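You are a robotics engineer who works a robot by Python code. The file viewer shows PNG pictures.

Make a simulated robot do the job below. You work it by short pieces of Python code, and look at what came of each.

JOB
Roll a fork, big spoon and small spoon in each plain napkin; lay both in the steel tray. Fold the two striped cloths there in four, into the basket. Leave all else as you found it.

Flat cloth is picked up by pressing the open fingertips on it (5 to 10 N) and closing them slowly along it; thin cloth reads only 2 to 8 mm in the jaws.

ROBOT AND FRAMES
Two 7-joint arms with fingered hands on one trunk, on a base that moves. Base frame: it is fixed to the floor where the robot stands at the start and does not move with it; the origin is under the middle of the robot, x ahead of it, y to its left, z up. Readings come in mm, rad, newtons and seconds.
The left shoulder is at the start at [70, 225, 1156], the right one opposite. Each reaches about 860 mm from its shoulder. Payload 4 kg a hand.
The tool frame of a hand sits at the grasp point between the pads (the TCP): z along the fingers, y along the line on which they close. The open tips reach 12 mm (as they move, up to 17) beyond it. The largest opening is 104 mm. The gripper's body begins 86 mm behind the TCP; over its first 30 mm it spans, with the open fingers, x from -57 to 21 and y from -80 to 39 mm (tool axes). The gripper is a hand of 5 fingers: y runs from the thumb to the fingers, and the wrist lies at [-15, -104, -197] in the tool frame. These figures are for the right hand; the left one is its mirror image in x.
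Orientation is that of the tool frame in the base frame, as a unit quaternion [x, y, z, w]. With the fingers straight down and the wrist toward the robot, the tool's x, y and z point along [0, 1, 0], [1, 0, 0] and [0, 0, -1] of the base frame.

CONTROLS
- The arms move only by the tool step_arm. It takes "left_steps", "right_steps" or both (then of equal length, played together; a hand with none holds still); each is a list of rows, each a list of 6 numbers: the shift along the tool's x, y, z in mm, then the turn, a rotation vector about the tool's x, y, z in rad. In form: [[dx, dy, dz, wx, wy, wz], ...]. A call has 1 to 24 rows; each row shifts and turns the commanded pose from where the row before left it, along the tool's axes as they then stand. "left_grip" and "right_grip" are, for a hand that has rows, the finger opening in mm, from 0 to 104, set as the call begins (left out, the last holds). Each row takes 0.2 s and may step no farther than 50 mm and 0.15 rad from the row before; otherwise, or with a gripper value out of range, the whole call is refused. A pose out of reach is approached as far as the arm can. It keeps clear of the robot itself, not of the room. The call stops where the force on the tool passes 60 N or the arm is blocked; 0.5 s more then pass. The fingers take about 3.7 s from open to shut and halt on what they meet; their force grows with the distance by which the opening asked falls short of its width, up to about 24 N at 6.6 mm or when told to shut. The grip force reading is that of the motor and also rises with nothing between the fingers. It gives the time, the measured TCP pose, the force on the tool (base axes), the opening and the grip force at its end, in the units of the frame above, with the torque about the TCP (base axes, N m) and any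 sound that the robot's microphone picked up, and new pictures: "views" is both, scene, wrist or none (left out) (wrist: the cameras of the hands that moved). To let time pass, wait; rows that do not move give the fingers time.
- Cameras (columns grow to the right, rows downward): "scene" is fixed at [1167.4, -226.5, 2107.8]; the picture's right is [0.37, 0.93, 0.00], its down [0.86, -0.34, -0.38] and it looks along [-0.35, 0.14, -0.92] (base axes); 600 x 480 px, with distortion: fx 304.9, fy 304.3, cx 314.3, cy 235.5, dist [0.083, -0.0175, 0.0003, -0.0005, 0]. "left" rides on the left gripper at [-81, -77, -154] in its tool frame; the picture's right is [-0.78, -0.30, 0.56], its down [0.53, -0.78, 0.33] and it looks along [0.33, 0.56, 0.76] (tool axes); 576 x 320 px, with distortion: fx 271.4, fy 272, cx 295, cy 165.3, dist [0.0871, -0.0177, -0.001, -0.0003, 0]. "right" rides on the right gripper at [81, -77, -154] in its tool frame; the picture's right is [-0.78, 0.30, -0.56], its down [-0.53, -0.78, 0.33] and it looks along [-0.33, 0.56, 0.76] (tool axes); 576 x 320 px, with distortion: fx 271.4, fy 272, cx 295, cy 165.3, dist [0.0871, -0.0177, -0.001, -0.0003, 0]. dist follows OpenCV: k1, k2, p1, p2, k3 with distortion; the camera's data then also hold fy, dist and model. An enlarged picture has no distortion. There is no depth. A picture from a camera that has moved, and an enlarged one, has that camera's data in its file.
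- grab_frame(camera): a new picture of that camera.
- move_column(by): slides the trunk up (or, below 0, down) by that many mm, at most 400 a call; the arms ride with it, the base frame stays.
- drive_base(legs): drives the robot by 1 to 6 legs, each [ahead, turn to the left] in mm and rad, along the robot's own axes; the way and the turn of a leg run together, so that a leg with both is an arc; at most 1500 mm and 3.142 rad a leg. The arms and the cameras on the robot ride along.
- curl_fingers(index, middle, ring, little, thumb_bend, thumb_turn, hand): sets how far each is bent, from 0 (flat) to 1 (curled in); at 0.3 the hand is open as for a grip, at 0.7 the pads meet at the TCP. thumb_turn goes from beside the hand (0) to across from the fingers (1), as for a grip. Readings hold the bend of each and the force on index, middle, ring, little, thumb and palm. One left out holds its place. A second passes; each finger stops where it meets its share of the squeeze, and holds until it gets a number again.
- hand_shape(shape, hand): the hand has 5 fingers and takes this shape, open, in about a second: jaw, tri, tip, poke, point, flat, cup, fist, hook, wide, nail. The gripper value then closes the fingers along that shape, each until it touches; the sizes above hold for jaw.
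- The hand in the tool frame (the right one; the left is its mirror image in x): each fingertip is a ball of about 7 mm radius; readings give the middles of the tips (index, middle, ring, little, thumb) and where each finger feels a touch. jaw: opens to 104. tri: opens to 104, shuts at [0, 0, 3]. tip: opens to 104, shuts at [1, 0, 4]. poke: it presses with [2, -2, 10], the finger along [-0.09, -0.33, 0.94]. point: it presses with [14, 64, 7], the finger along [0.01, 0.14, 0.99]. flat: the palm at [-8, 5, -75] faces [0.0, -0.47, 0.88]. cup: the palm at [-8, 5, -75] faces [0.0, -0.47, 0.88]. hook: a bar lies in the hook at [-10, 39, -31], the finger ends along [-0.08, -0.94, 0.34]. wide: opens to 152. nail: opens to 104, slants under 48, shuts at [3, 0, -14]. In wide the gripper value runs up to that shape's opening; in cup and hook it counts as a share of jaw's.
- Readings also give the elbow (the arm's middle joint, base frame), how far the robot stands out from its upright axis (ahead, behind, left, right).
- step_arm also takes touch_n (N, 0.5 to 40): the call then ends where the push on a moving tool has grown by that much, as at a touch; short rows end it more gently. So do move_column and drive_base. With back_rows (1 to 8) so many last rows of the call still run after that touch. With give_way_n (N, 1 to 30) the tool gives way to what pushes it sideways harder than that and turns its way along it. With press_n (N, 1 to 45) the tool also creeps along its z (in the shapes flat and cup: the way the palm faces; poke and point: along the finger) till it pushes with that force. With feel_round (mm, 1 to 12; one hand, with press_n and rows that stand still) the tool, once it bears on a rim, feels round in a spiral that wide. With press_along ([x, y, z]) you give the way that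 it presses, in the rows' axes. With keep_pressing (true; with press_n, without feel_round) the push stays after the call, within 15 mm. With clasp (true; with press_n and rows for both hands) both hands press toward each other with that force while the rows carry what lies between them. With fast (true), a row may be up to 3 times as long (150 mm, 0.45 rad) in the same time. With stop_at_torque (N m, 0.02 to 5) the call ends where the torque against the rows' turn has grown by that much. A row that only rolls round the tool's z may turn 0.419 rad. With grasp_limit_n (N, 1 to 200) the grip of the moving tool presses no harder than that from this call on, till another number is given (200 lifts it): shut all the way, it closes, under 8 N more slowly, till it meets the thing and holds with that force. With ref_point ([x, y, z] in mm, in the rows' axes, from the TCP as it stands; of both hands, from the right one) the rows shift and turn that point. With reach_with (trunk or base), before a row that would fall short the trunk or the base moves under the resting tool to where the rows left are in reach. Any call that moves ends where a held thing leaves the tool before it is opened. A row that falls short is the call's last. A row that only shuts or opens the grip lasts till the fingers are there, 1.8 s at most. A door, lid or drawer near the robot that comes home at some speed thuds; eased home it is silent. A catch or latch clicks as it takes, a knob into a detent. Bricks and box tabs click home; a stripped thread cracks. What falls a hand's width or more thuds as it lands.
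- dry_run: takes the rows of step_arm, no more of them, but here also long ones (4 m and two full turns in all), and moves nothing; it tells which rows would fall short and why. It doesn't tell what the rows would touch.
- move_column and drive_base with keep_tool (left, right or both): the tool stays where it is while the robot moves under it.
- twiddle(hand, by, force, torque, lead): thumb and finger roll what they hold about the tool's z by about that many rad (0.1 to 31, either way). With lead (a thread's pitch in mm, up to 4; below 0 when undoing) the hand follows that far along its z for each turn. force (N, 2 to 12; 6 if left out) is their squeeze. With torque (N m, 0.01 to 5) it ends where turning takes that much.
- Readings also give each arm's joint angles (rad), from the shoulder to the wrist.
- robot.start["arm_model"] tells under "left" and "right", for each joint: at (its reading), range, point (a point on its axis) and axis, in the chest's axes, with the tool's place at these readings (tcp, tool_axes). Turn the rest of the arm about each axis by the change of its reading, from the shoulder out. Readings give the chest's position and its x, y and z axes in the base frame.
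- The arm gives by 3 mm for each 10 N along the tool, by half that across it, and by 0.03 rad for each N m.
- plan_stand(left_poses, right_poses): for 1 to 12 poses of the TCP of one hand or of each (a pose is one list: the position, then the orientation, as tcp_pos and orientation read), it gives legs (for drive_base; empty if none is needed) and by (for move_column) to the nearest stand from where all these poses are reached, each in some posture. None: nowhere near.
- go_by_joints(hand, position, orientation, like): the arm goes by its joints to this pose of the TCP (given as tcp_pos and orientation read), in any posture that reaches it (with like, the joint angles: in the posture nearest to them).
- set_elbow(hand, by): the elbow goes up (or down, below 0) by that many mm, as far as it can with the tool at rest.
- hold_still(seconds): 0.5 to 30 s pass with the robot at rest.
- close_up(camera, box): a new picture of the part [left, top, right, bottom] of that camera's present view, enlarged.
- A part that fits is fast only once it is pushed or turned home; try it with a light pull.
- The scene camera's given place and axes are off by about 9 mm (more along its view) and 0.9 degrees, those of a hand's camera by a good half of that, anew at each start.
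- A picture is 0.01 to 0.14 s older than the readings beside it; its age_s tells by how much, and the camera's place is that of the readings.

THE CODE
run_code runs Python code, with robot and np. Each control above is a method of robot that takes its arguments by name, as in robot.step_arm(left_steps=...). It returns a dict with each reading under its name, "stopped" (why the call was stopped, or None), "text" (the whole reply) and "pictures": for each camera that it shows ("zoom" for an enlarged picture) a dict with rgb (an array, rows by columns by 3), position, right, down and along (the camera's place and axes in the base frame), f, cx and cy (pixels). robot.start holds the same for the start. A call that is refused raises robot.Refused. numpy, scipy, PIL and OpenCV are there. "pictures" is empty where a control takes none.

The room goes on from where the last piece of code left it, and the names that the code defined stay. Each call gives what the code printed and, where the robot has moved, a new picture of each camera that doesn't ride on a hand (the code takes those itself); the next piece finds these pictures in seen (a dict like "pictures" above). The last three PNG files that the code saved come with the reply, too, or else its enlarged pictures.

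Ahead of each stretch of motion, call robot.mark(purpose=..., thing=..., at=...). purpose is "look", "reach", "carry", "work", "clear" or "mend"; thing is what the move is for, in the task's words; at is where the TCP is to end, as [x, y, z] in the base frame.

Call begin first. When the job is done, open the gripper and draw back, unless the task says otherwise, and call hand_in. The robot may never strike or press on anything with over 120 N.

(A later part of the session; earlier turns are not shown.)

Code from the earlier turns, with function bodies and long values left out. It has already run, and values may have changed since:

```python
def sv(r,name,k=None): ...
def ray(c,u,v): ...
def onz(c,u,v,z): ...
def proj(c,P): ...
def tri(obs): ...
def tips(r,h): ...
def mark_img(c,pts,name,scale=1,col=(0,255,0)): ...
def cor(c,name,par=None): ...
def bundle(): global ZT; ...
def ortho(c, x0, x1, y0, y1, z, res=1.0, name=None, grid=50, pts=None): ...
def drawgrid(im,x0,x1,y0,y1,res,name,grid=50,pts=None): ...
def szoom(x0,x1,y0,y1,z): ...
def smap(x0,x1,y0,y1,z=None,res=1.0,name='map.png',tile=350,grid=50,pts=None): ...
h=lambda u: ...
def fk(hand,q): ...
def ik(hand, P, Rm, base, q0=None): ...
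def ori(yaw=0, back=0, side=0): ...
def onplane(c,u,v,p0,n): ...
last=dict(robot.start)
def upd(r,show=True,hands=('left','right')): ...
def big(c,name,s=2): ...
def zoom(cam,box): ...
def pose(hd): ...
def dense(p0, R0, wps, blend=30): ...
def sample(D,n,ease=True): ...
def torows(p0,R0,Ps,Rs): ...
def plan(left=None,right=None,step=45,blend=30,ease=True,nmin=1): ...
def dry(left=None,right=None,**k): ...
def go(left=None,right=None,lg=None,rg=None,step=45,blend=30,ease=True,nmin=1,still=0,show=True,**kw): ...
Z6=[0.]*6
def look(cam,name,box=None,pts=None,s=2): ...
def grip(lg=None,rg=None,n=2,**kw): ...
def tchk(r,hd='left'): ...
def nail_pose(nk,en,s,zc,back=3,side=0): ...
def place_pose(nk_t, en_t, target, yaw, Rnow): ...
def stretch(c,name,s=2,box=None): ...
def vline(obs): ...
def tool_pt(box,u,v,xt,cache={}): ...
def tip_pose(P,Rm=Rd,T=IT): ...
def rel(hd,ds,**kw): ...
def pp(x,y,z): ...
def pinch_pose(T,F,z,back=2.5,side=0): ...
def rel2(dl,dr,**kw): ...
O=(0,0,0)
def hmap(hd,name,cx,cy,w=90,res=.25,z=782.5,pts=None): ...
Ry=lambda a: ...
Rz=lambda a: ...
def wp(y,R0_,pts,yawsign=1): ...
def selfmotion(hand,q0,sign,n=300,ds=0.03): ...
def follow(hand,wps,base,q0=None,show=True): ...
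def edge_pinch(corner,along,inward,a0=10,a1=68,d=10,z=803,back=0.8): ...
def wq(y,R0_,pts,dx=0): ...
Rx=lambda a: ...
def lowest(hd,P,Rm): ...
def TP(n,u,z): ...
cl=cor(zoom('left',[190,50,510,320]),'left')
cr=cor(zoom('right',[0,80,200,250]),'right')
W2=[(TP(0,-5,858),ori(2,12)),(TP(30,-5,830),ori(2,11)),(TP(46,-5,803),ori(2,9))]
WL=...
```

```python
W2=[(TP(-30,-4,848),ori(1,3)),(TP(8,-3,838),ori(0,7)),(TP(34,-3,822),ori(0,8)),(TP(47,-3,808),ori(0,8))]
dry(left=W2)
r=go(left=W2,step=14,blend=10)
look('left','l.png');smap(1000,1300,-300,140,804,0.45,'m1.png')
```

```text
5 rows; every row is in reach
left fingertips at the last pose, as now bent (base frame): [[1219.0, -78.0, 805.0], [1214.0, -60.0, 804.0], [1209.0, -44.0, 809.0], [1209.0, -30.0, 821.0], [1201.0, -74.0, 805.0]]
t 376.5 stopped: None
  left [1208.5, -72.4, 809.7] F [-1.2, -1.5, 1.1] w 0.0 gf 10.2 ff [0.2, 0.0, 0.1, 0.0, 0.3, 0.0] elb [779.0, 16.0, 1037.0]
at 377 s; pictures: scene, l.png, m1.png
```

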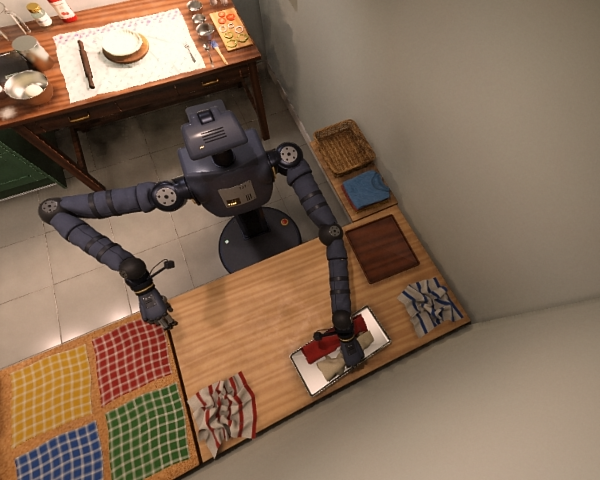

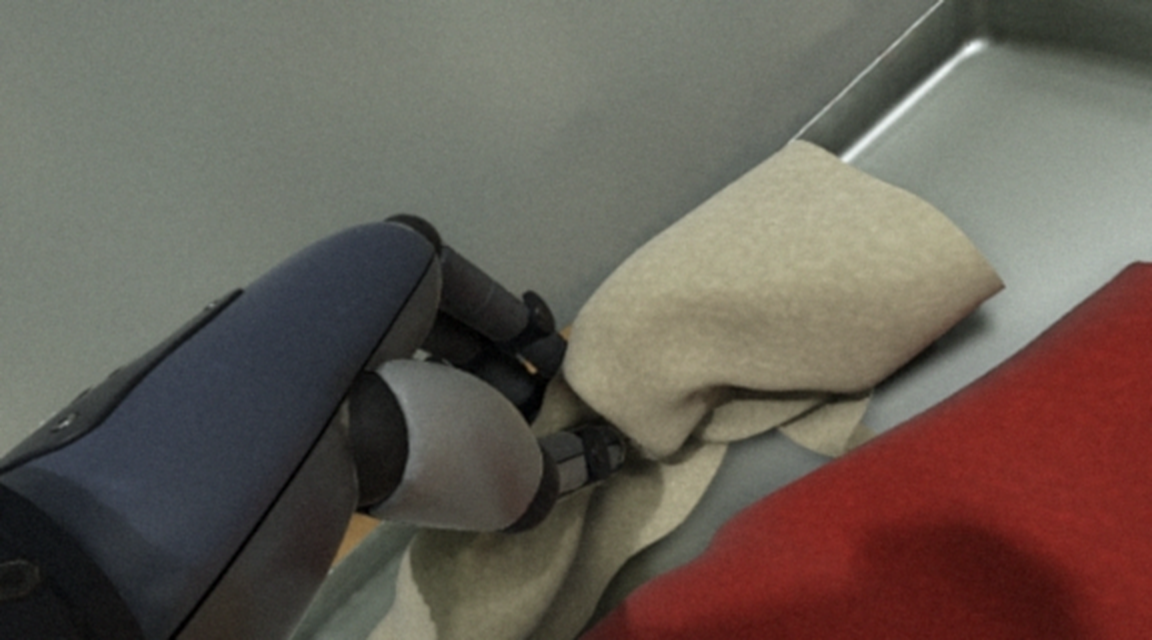

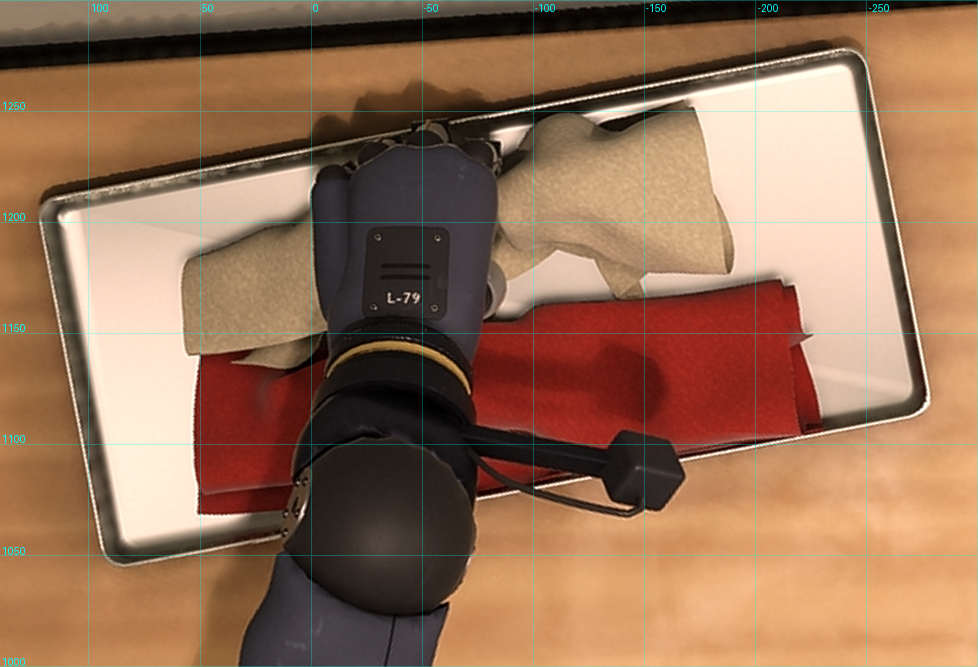

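```python
r=go(left=[(TP(46,-3,805),ori(-3,6))],nmin=3,touch_n=6)
robot.mark(purpose='clear',thing='beige napkin roll',at=[1020,60,900])
r=rel('left',[(-1,0,0)]*4+[O,O],left_grip=32)
look('left','l0.png')
p,Rm=pose('left')
r=go(left=[(p+[-2,0,25],Rm),(p+[-15,5,65],Rm),(np.array([1010,120,900.]),ori(-10,10))],step=30,blend=20)
look('left','l.png');smap(1000,1300,-300,140,804,0.45,'m1.png')
```

```text
t 377.7 stopped: None
  left [1208.2, -72.3, 807.5] F [-0.3, -0.2, 5.2] w 0.0 gf 4.8 ff [0.0, 0.1, 0.0, 0.1, 0.9, 0.1] elb [782.0, -1.0, 1041.0]
t 379.2 stopped: None
  left [1203.9, -71.9, 803.6] F [0.1, -2.4, -0.5] w 32.3 gf 0.0 ff [0.0, 0.0, 0.0, 0.0, 0.1, 0.0] elb [780.0, 8.0, 1038.0]
t 382.2 stopped: None
  left [1010.4, 120.0, 899.4] F [-0.7, -1.4, -1.0] w 32.3 gf 0.2 ff [0.0, 0.1, 0.0, 0.1, 0.1, 0.0] elb [587.0, 267.0, 1082.0]
at 382 s; pictures: scene, l0.png, l.png, m1.png
```

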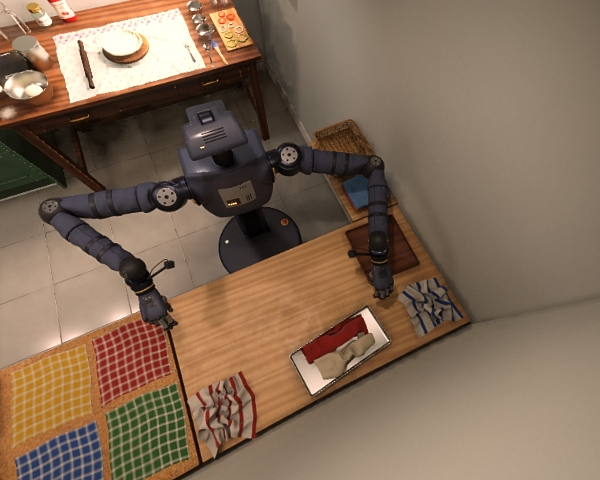

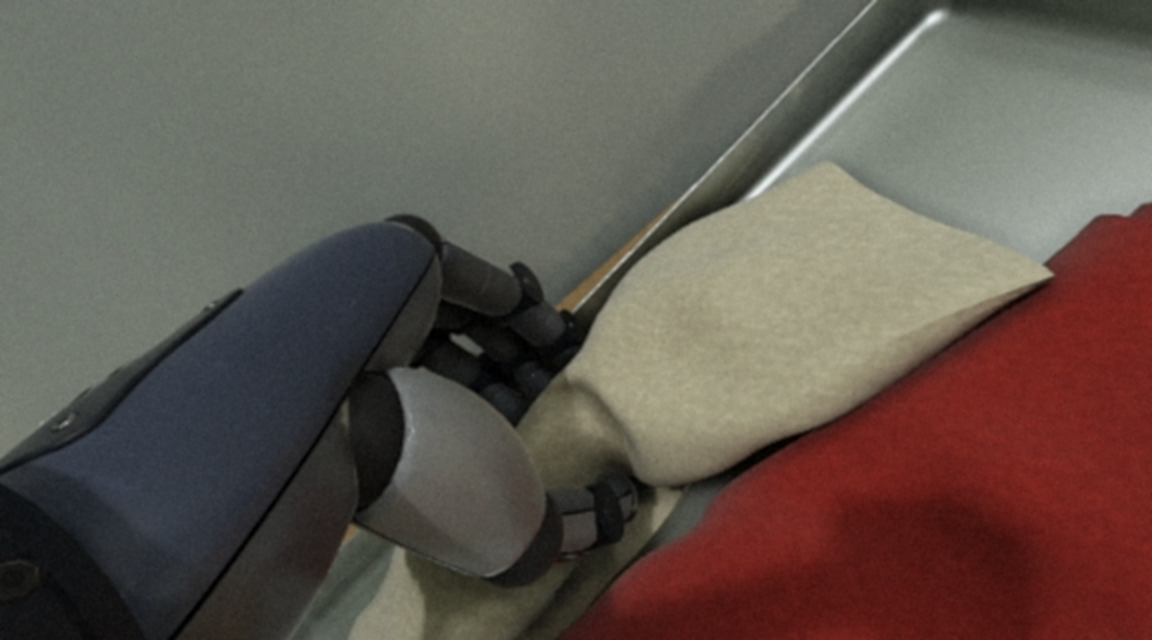

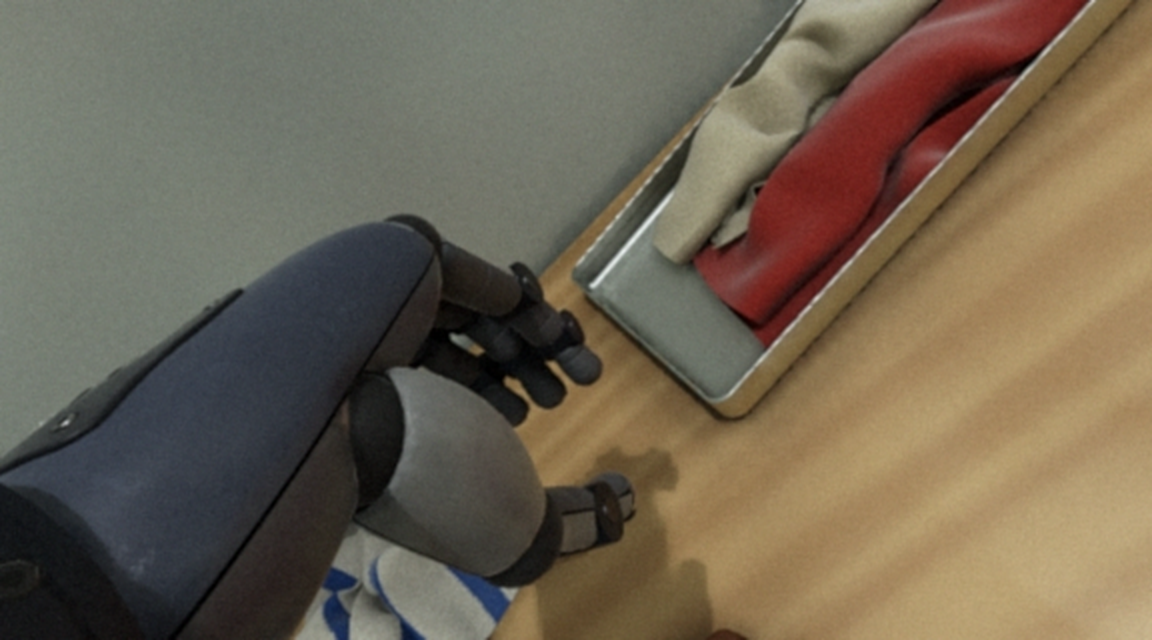

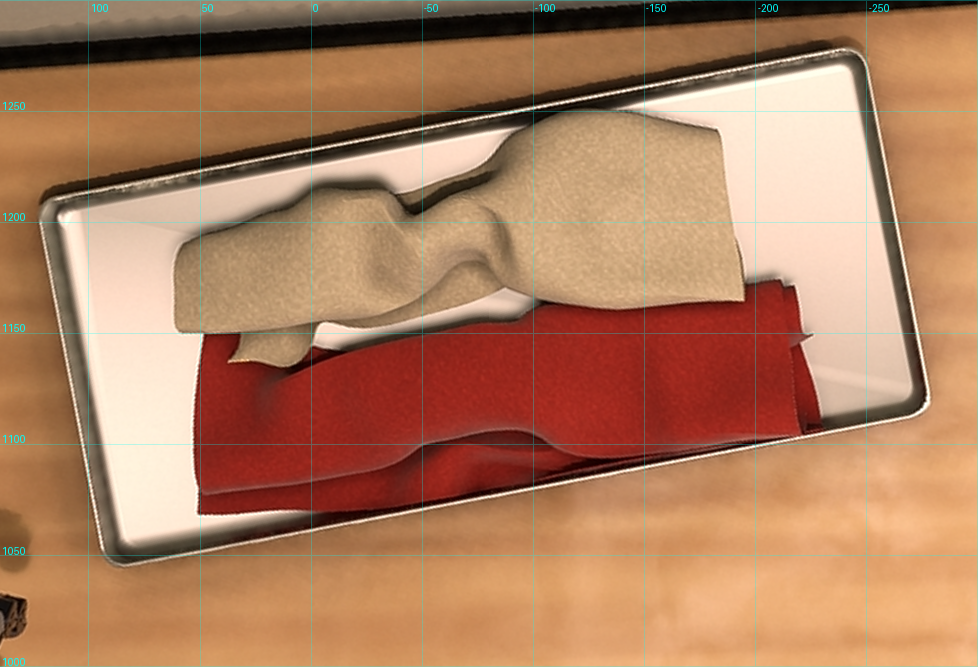

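```python
look('left','l.png',[290,0,560,210])
smap(980,1300,180,500,790,0.35,'m1.png');smap(1050,1370,-720,-400,790,0.35,'m2.png')
```

```text
at 382 s; pictures: l.png, m1.png, m2.png
```

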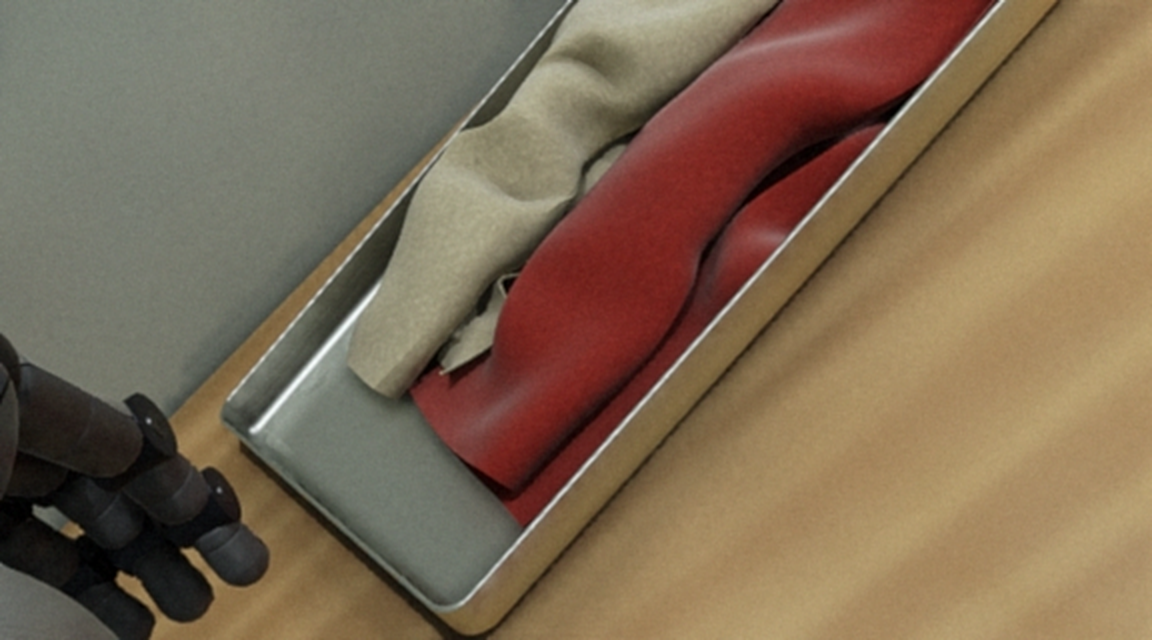

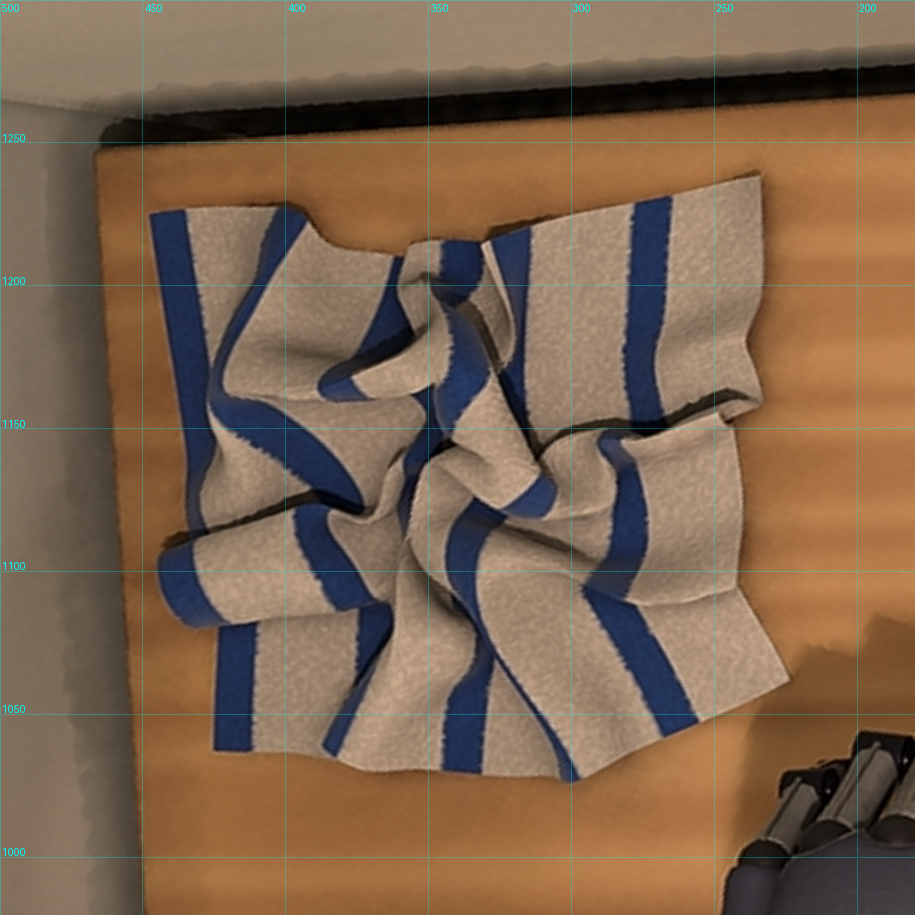

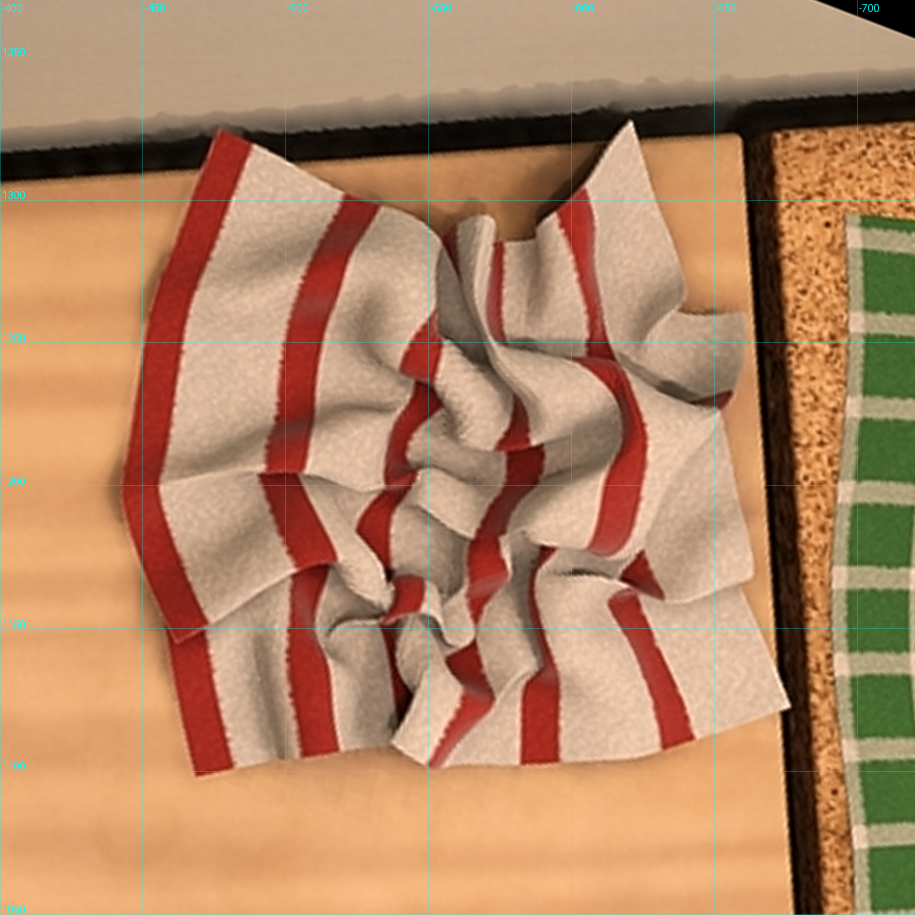

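```python
P,RL,w=pinch_pose((1067,240),(1126,257),803,back=0.5)
robot.mark(purpose='reach',thing='blue-striped cloth, near right corner',at=[float(x) for x in P])
r=upd(robot.hand_shape(shape='tri',hand='left'),True,('left',))
WL=[(P+[-15,-25,70],RL),(P+[0,0,38],RL)]
dry(left=WL+[(P+[0,0,-11],RL)])
r=go(left=WL,lg=w,step=25,still=4)
print(tips(last,'left')[[0,1,4]],last['left_joint angles'])
hmap('left','h1.png',1100,250,80,res=.25,z=785);look('left','l.png')
```

```text
t 383.1 stopped: None
  left [1010.4, 120.1, 899.6] F [-0.7, -1.5, -1.0] w 96.4 gf 0.0 ff [0.0, 0.1, 0.0, 0.0, 0.0, 0.0] elb [587.0, 267.0, 1082.0]
8 rows; every row is in reach
left fingertips at the last pose, as now bent (base frame): [[1155.0, 257.0, 790.0], [1151.0, 274.0, 789.0], [1082.0, 270.0, 847.0], [1078.0, 281.0, 851.0], [1040.0, 233.0, 790.0]]
t 386.4 stopped: None
  left [1096.5, 248.6, 841.4] F [0.6, -0.8, -0.7] w 46.2 gf 0.0 ff [0.0, 0.0, 0.1, 0.1, 0.1, 0.1] elb [681.0, 204.0, 1063.0]
[[1127.557  249.644  837.07 ]
 [1123.233  264.837  837.853]
 [1066.705  240.576  837.783]] [1.316, 0.866, -1.33, 0.866, 1.213, -0.866, 0.326]
at 386 s; pictures: scene, h1.png, l.png
```

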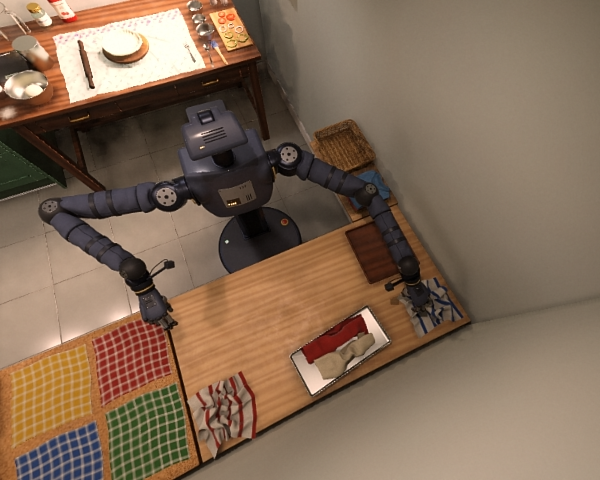

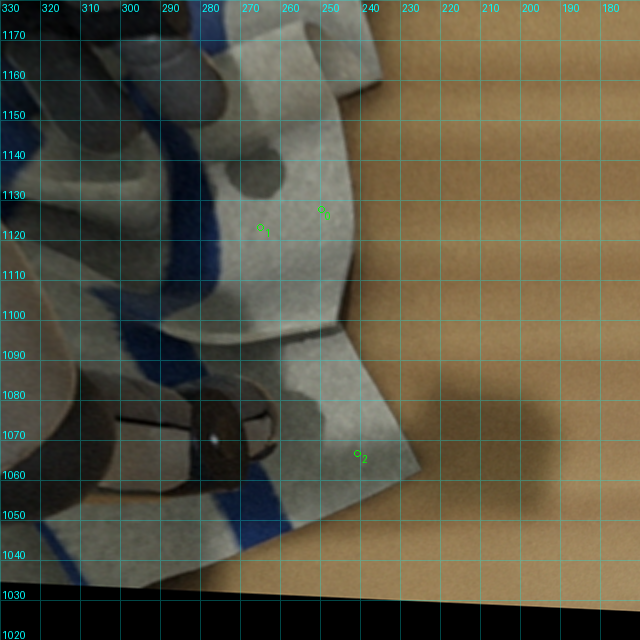

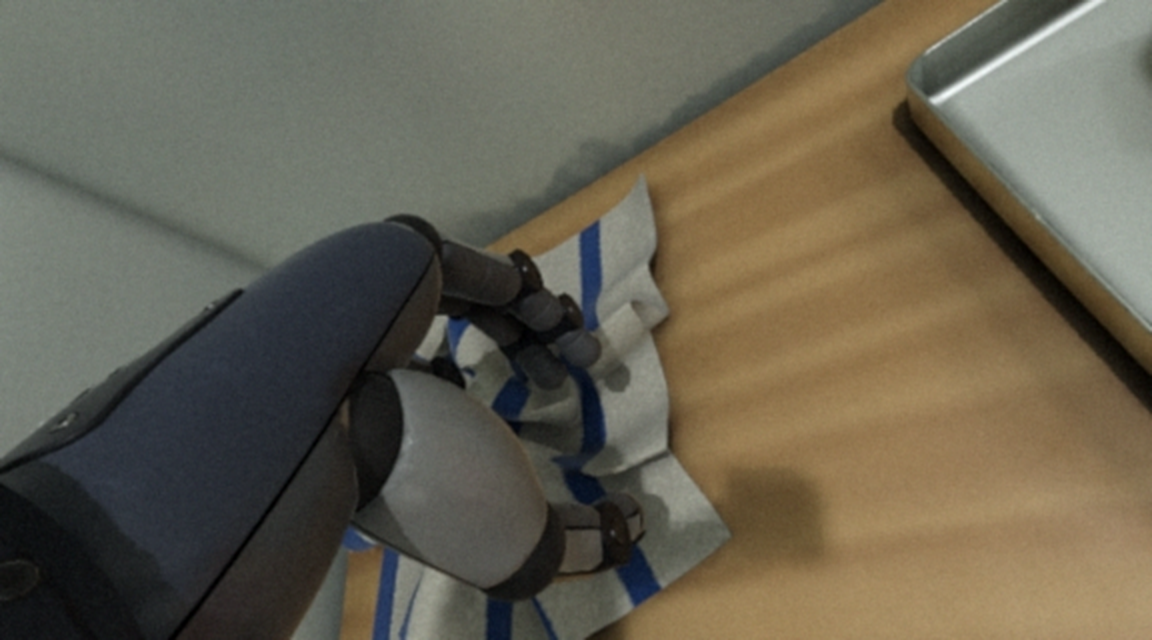

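```python
robot.mark(purpose='work',thing='blue-striped cloth, pinch near right corner',at=[1096,248,793])
r=go(left=[(P+[0,0,-3],RL)],step=20)
r=rel('left',[(0,0,-4),O,O,O,O],press_n=8)
print(tips(last,'left')[[0,1,4]])
r=upd(robot.step_arm(left_steps=[Z6]*10,left_grip=0,press_n=8),True,('left',))
print(last['left_fingertips'])
look('left','l0.png',[200,130,400,310])
robot.mark(purpose='carry',thing='blue-striped cloth to the free counter',at=[870,-400,800])
r=rel('left',[(0,0,6),(-2,-1,10),(-6,-3,12),(-10,-5,10)])
print(last['left_fingertips'])
look('left','l.png')
```

```text
t 387.3 stopped: None
  left [1096.7, 249.0, 799.6] F [0.7, -3.0, -0.2] w 46.2 gf 0.0 ff [0.0, 0.1, 0.1, 0.0, 0.1, 0.0] elb [686.0, 195.0, 1045.0]
t 388.5 stopped: None
  left [1097.0, 248.7, 793.0] F [-0.5, -1.1, 9.0] w 47.1 gf 0.1 ff [0.0, 0.0, 0.0, 0.0, 0.0, 0.0] elb [688.0, 192.0, 1040.0]
[[1128.062  250.018  788.785]
 [1124.519  266.281  788.843]
 [1067.301  240.351  789.33 ]]
t 392.9 stopped: None
  left [1096.7, 247.8, 793.3] F [-2.1, -1.4, 8.1] w 0.0 gf 10.6 ff [0.0, 0.1, 0.1, 0.1, 0.0, 0.0] elb [688.0, 192.0, 1040.0]
[[-7.9, 0.2, 2.4], [7.6, 3.1, 3.9], [25.5, -4.5, -66.5], [37.0, -5.8, -70.6], [-0.1, -12.5, 2.9]]
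t 394.1 stopped: None
  left [1078.4, 239.4, 825.9] F [1.5, -0.6, -1.8] w 0.0 gf 9.9 ff [0.0, 0.0, 0.1, 0.0, 0.0, 0.0] elb [664.0, 217.0, 1055.0]
[[-7.9, 0.2, 2.4], [7.6, 3.1, 3.9], [25.5, -4.5, -66.5], [37.0, -5.8, -70.6], [-0.1, -12.5, 2.9]]
at 394 s; pictures: scene, l0.png, l.png
```

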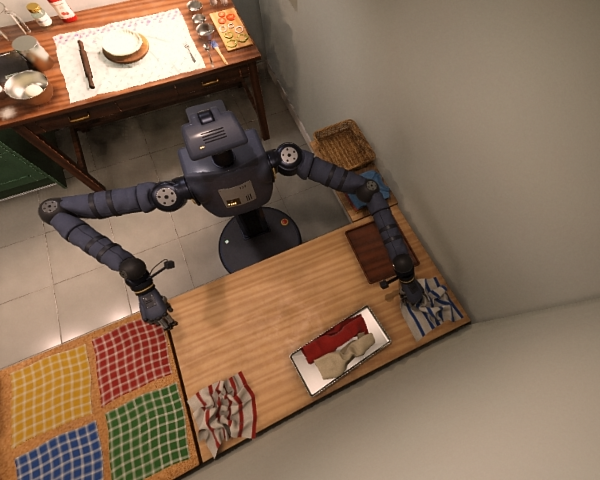

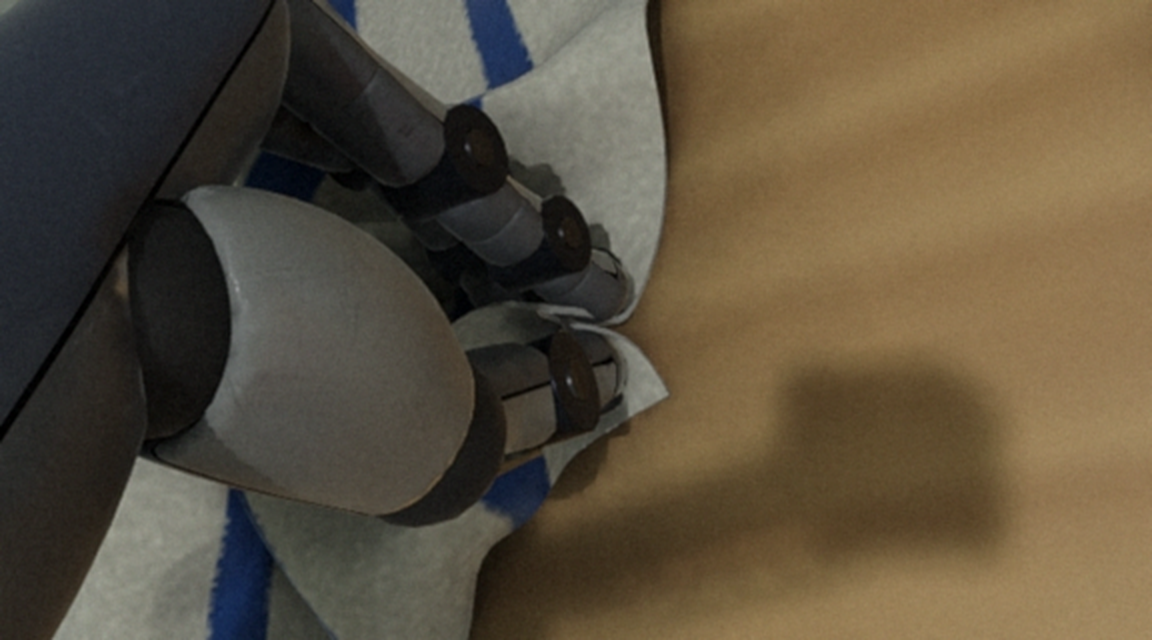

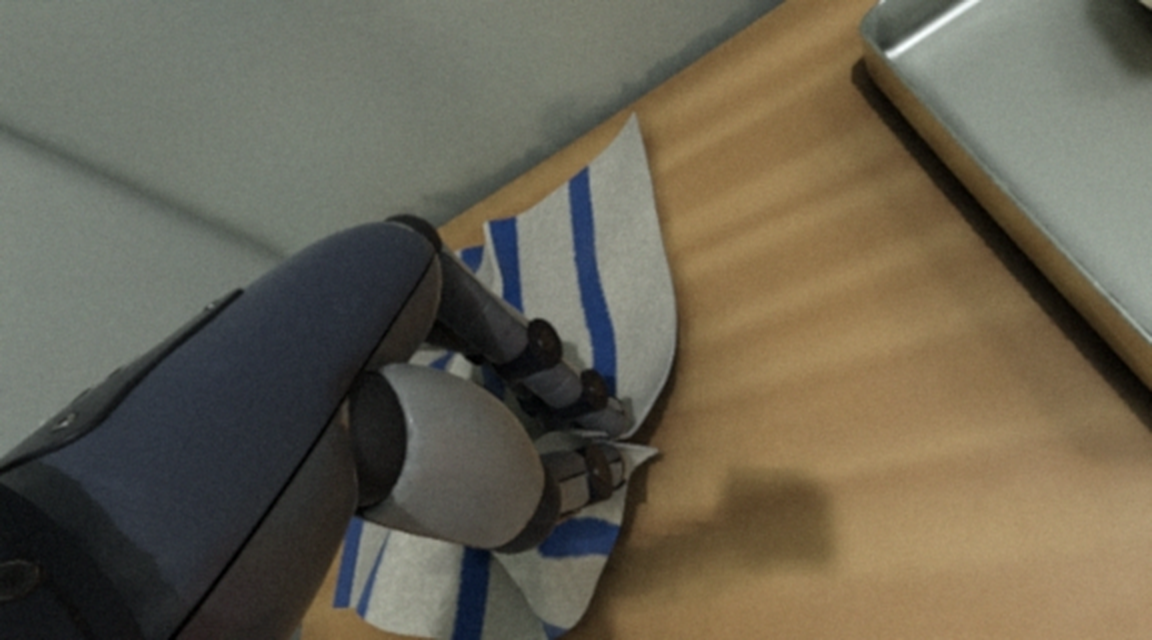

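```python
WL=[(np.array([990,180,868.]),ori(12,3)),(np.array([860,70,880.]),ori(10,5))]
r=go(left=WL,step=25)
print(last['left_fingertips'],last['left_joint angles'])
smap(680,1280,-120,480,790,0.65,'m1.png');look('left','l.png')
```

```text
t 397.5 stopped: None
  left [859.9, 71.4, 880.9] F [0.6, -1.5, -1.1] w 0.0 gf 10.4 ff [0.0, 0.1, 0.0, 0.0, 0.1, 0.0] elb [521.0, 287.0, 1092.0]
[[-7.9, 0.2, 2.4], [7.6, 3.1, 3.9], [25.5, -4.5, -66.5], [37.0, -5.8, -70.6], [-0.1, -12.5, 2.9]] [1.112, 1.424, -1.262, 2.3, 0.756, -1.166, 1.199]
at 398 s; pictures: scene, m1.png, l.png
```

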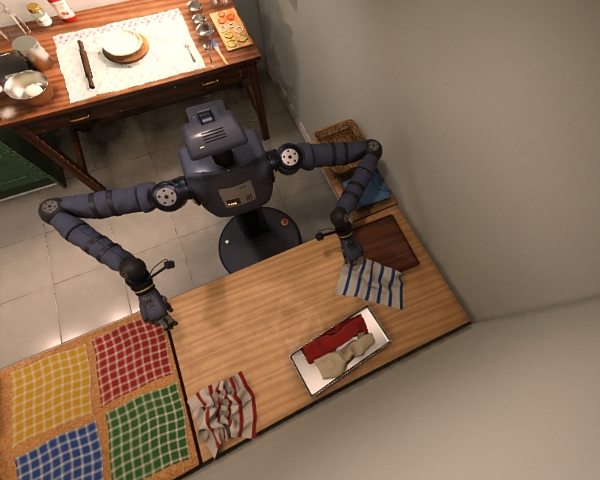

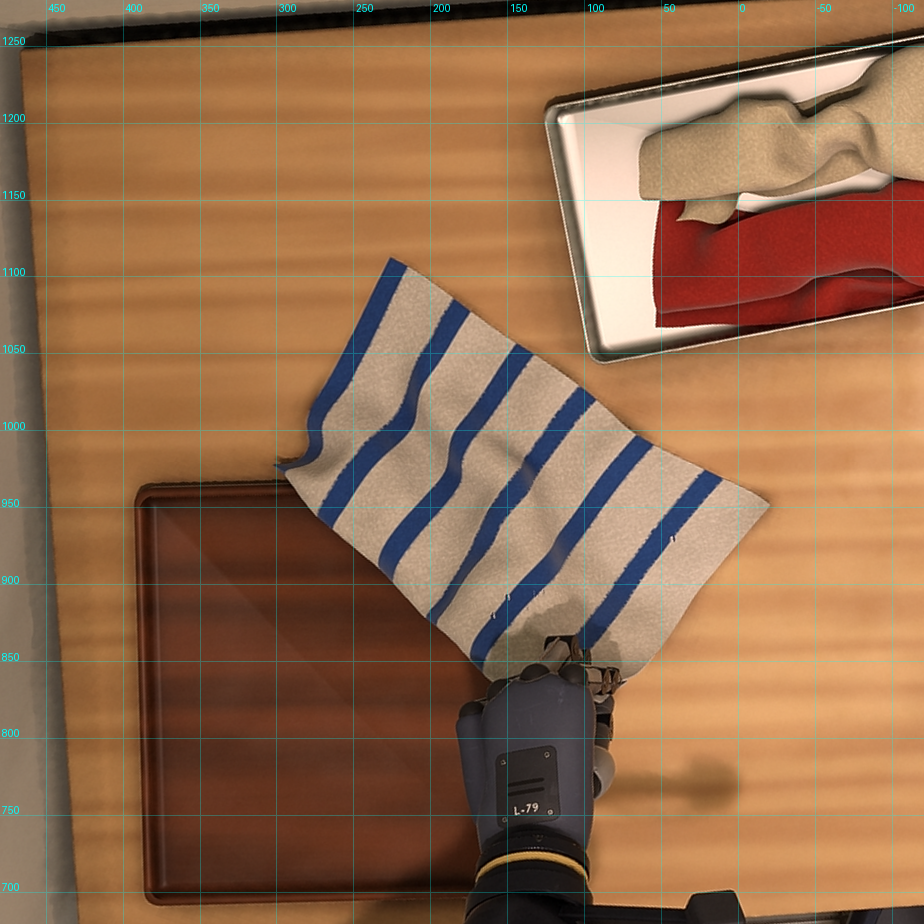

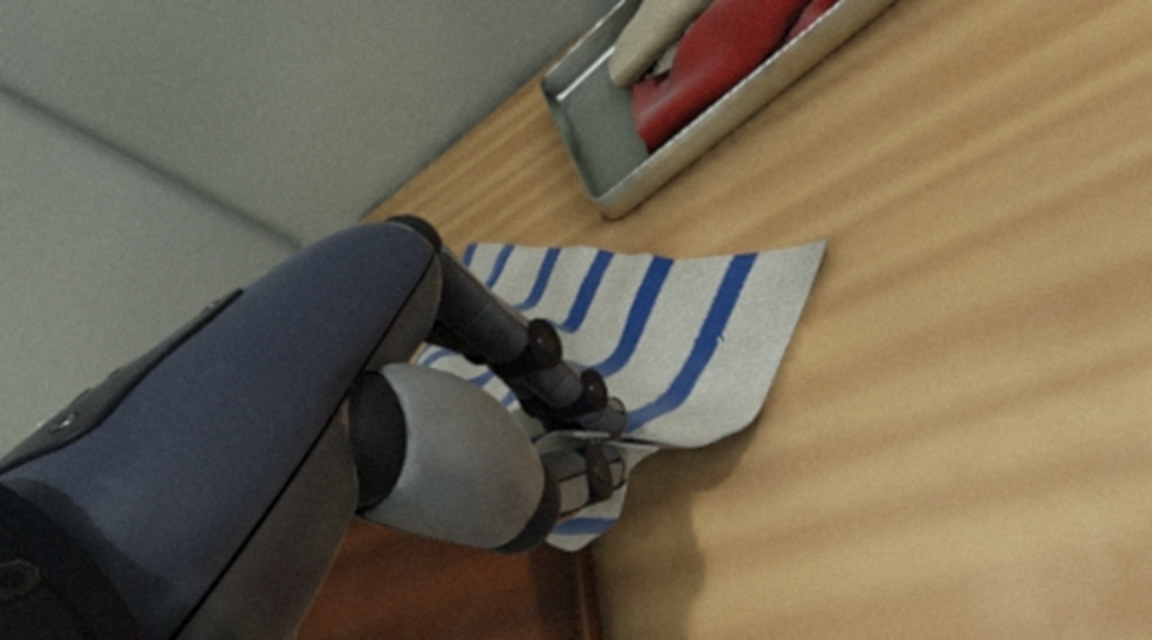

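```python
WL=[(np.array([880,-60,872.]),ori(15,4)),(np.array([870,-190,850.]),ori(18,3)),(np.array([830,-290,825.]),ori(15,2))]
dry(left=WL+[(np.array([770,-390,800.]),ori(10,1))])
r=go(left=WL,step=25,blend=50)
print(last['left_fingertips'],last['left_joint angles'])
smap(660,1160,-460,300,785,0.8,'m1.png');look('left','l.png')
```

```text
14 rows; every row is in reach
left fingertips at the last pose, as now bent (base frame): [[771.0, -398.0, 796.0], [771.0, -382.0, 795.0], [760.0, -366.0, 865.0], [756.0, -355.0, 869.0], [756.0, -392.0, 795.0]]
t 401.6 stopped: None
  left [829.9, -290.7, 823.4] F [-0.5, -1.0, -1.7] w 0.0 gf 10.1 ff [0.0, 0.0, 0.0, 0.1, 0.1, 0.0] elb [778.0, 0.0, 1024.0]
[[-7.9, 0.2, 2.4], [7.6, 3.1, 3.9], [25.5, -4.5, -66.5], [37.0, -5.8, -70.6], [-0.1, -12.5, 2.9]] [1.293, 0.162, -1.656, 1.99, 0.653, -1.885, 1.99]
at 402 s; pictures: scene, m1.png, l.png
```

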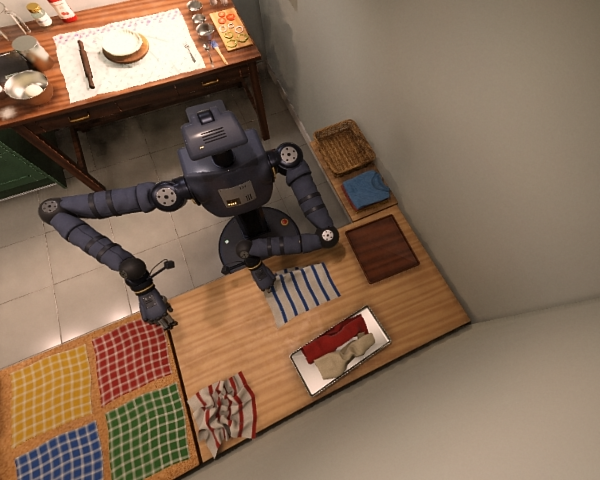

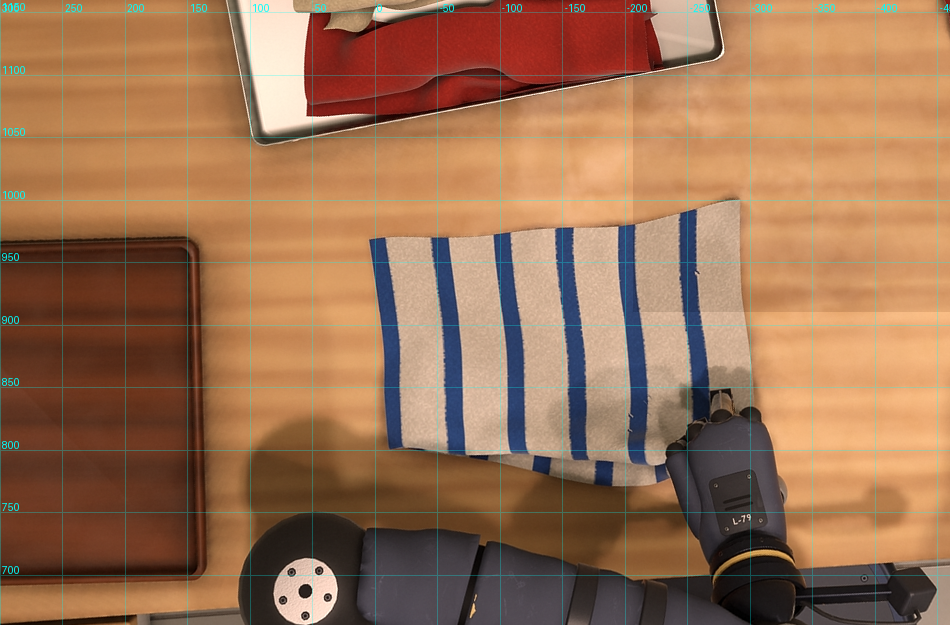

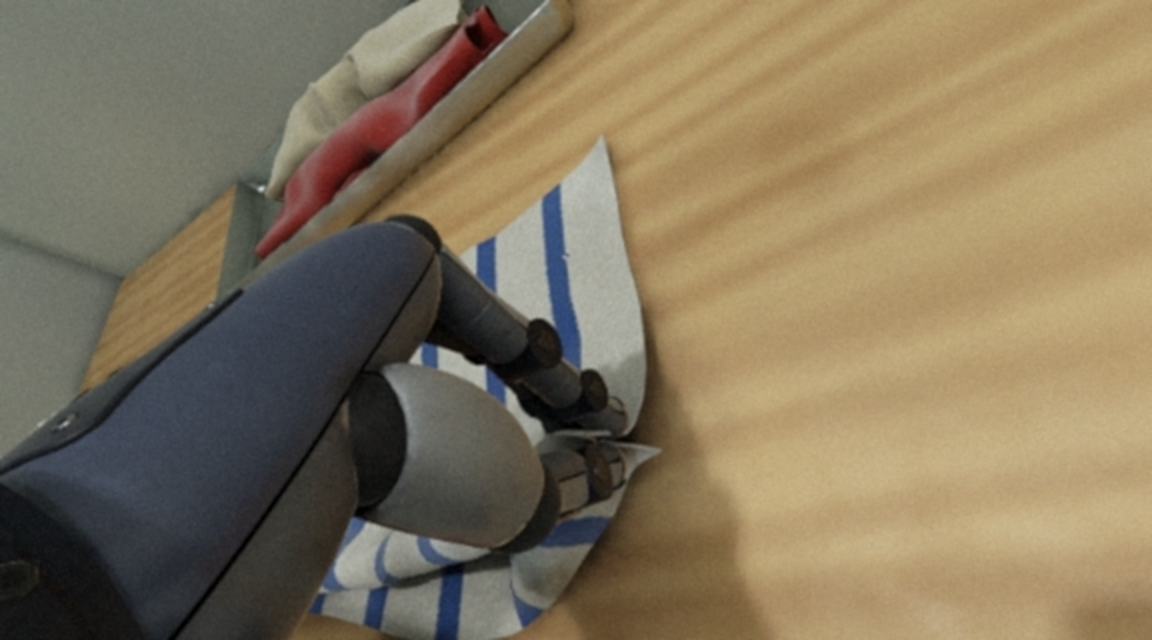

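```python
smap(900,1040,-330,40,783,0.35,'m0.png')
PL,RL,wl=edge_pinch((969,4),(2,-66),(-1,0),d=12,a0=9,a1=63);PR,RR,wr=edge_pinch((1001,-291),(-13,66),(-1,0),d=12,a0=9,a1=63)
print(PL,PR,wl)
robot.mark(purpose='clear',thing='blue-striped cloth',at=[815,-290,860])
r=rel('left',[(-6,-1,-3),(-8,-2,-3),(-8,-2,-2),(-6,-1,0),O],left_grip=40)
robot.mark(purpose='reach',thing='blue-striped cloth, far corners',at=[float(x) for x in PL])
p,Rm=pose('left')
WL=[(p+[5,10,50],Rm),(np.array([900,-120,885.]),ori(-45,2)),(PL+[-5,0,45],RL),(PL+[0,0,8],RL)]
WR=[(np.array([900,-540,930.]),ori(30,8)),(np.array([960,-380,890.]),ori(75,3)),(PR+[0,-15,45],RR),(PR+[0,0,8],RR)]
dry(left=WL,right=WR)
r=go(left=WL,right=WR,lg=wl,rg=wr,step=40,still=1)
print(last['left_joint angles'],last['right_joint angles'])
hmap('left','h1.png',950,-30,70);hmap('right','h2.png',980,-260,70)
```

```text
[958.096 -32.347 803.   ] [ 982.269 -257.998  803.   ] 39.50000000000001
t 402.8 stopped: None
  left [800.9, -296.7, 815.8] F [1.3, -1.1, 0.5] w 40.7 gf 0.1 ff [0.1, 0.0, 0.0, 0.1, 0.0, 0.1] elb [782.0, -15.0, 1035.0]
16 rows; every row is in reach
left fingertips at the last pose, as now bent (base frame): [[952.0, -59.0, 808.0], [969.0, -59.0, 808.0], [984.0, -25.0, 868.0], [995.0, -22.0, 874.0], [958.0, -3.0, 808.0]]
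right fingertips at the last pose, as now bent (base frame): [[970.0, -231.0, 807.0], [986.0, -228.0, 807.0], [1009.0, -261.0, 866.0], [1020.0, -260.0, 873.0], [989.0, -287.0, 808.0]]
t 407.1 stopped: None
  left [958.5, -31.9, 810.5] F [0.5, -0.3, -0.1] w 40.0 gf 0.1 ff [0.1, 0.0, 0.0, 0.0, 0.1, 0.0] elb [692.0, 196.0, 1073.0]
  right [983.4, -257.3, 810.9] F [0.3, -0.2, -0.3] w 39.2 gf 0.0 ff [0.0, 0.0, 0.0, 0.1, 0.0, 0.1] elb [772.0, -547.0, 997.0]
[1.391, 0.831, -1.625, 1.307, 2.149, -1.103, -1.292] [1.171, 0.248, -1.145, 1.04, 1.66, -1.319, -1.119]
at 407 s; pictures: scene, m0.png, h1.png, h2.png
```

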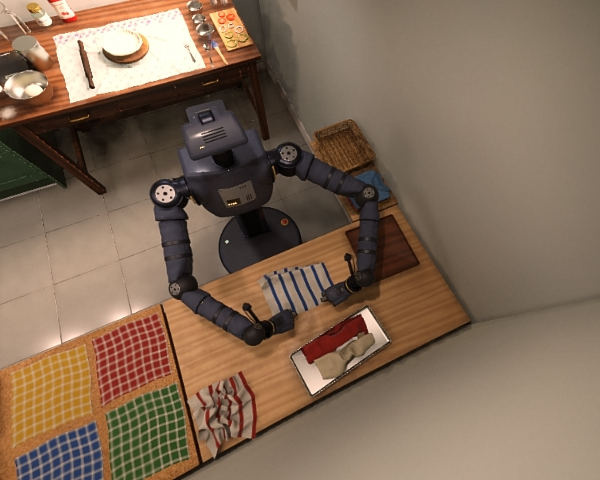

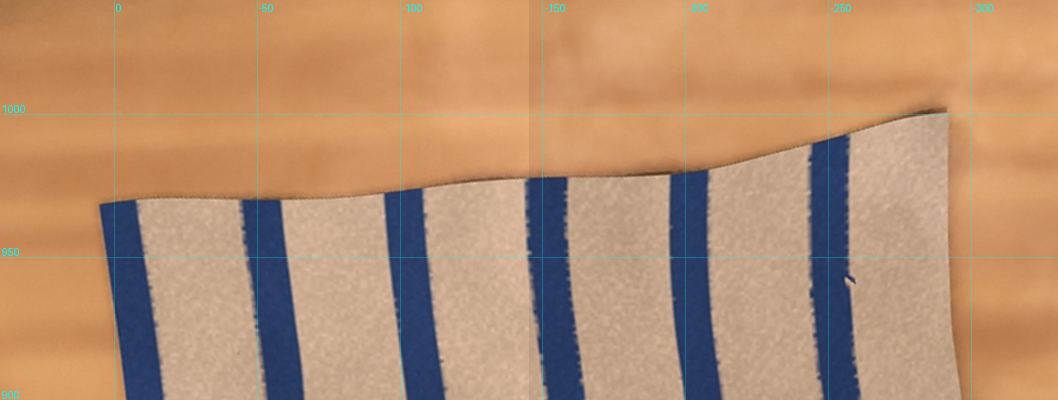

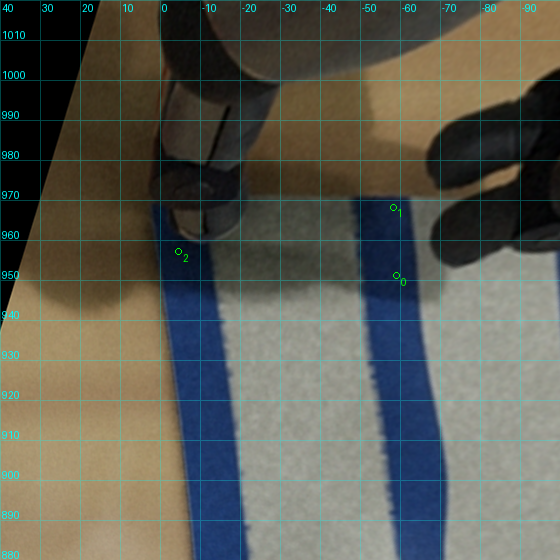

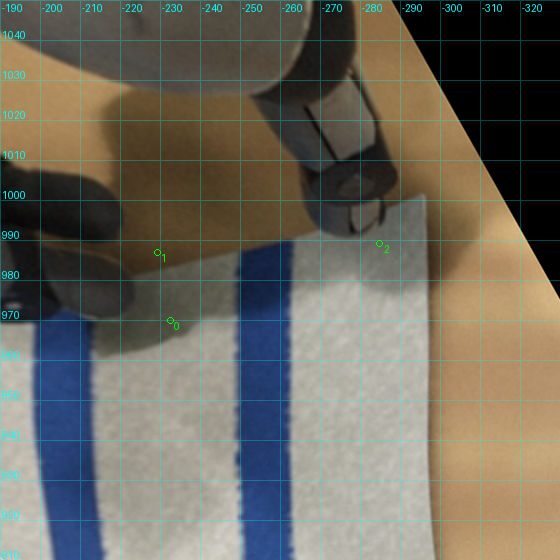

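```python
def pinch2(PL,RL,PR,RR,creep=2.8,press=8):
    go(left=[(PL+[0,0,-5],RL)],right=[(PR+[0,0,-5],RR)],nmin=3,show=False)
    rel2([(0,0,-3.5),O,O,O,O],[(0,0,-3.5),O,O,O,O],press_n=press,grasp_limit_n=10)
    print(tips(last,'left')[[0,1,4]].round(),tips(last,'right')[[0,1,4]].round())
    rows=[[0,creep,0,0,0,0]]*6+[Z6]*4
    upd(robot.step_arm(left_steps=rows,right_steps=rows,left_grip=0,right_grip=0,press_n=press),True,('left','right'))
    print(last['left_fingertips'],last['right_fingertips'])
PL,RL,wl=edge_pinch((969.5,2),(1,-66),(-1,0),d=12,a0=10,a1=64);PR,RR,wr=edge_pinch((1001,-296),(-18,67),(-1,0),d=12,a0=12,a1=66)
robot.mark(purpose='work',thing='blue-striped cloth, pinch far corners',at=[958,-52,793])
pinch2(PL,RL,PR,RR)
r=rel2([(0,0,6),(0,0,10),(0,0,14)],[(0,0,6),(-1,0,10),(-2,0,14)])
print(last['left_fingertips'],last['right_fingertips'])
look('left','l0.png');look('right','r0.png')
```

```text
t 409.7 stopped: None
  left [958.4, -36.0, 793.2] F [-0.5, 0.0, 8.3] w 37.8 gf 0.1 ff [0.1, 0.1, 0.0, 0.0, 0.1, 0.1] elb [695.0, 191.0, 1063.0]
  right [978.7, -261.1, 792.3] F [-0.6, 0.2, 7.3] w 40.5 gf 0.0 ff [0.1, 0.0, 0.0, 0.0, 0.0, 0.0] elb [769.0, -542.0, 989.0]
[[950. -62. 790.]
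 [968. -62. 790.]
 [958.  -8. 789.]] [[ 964. -239.  788.]
 [ 980. -233.  789.]
 [ 986. -289.  790.]]
t 412.3 stopped: None
  left [958.8, -52.9, 793.4] F [-0.2, -0.7, 6.9] w 0.0 gf 10.4 ff [0.1, 0.0, 0.0, 0.0, 0.6, 0.0] elb [700.0, 185.0, 1062.0]
  right [974.0, -245.0, 793.2] F [0.1, -0.9, 8.2] w 0.0 gf 9.9 ff [0.0, 0.1, 0.0, 0.0, 0.3, 0.0] elb [770.0, -534.0, 989.0]
[[-8.2, -0.4, 3.0], [7.5, 2.0, 4.3], [24.8, -6.9, -60.1], [36.4, -6.9, -65.1], [0.4, -11.1, 4.8]] [[10.0, 2.1, 3.7], [-8.0, 1.6, 4.1], [-25.0, -7.0, -59.9], [-35.8, -7.6, -65.2], [0.3, -10.3, 4.5]]
t 413.4 stopped: None
  left [958.9, -52.2, 818.4] F [0.8, -1.6, -1.0] w 0.0 gf 10.2 ff [0.0, 0.1, 0.0, 0.0, 0.1, 0.1] elb [698.0, 190.0, 1072.0]
  right [971.9, -245.3, 817.9] F [-0.5, 0.4, 0.0] w 0.0 gf 9.4 ff [0.0, 0.1, 0.0, 0.0, 0.0, 0.0] elb [773.0, -540.0, 997.0]
[[-8.2, -0.4, 3.0], [7.5, 2.0, 4.3], [24.9, -5.5, -65.4], [37.3, -5.2, -70.0], [0.4, -11.1, 4.8]] [[10.0, 2.1, 3.7], [-8.0, 1.6, 4.1], [-25.4, -4.0, -65.6], [-37.5, -4.7, -69.9], [-0.7, -11.5, 4.0]]
at 413 s; pictures: scene, l0.png, r0.png
```

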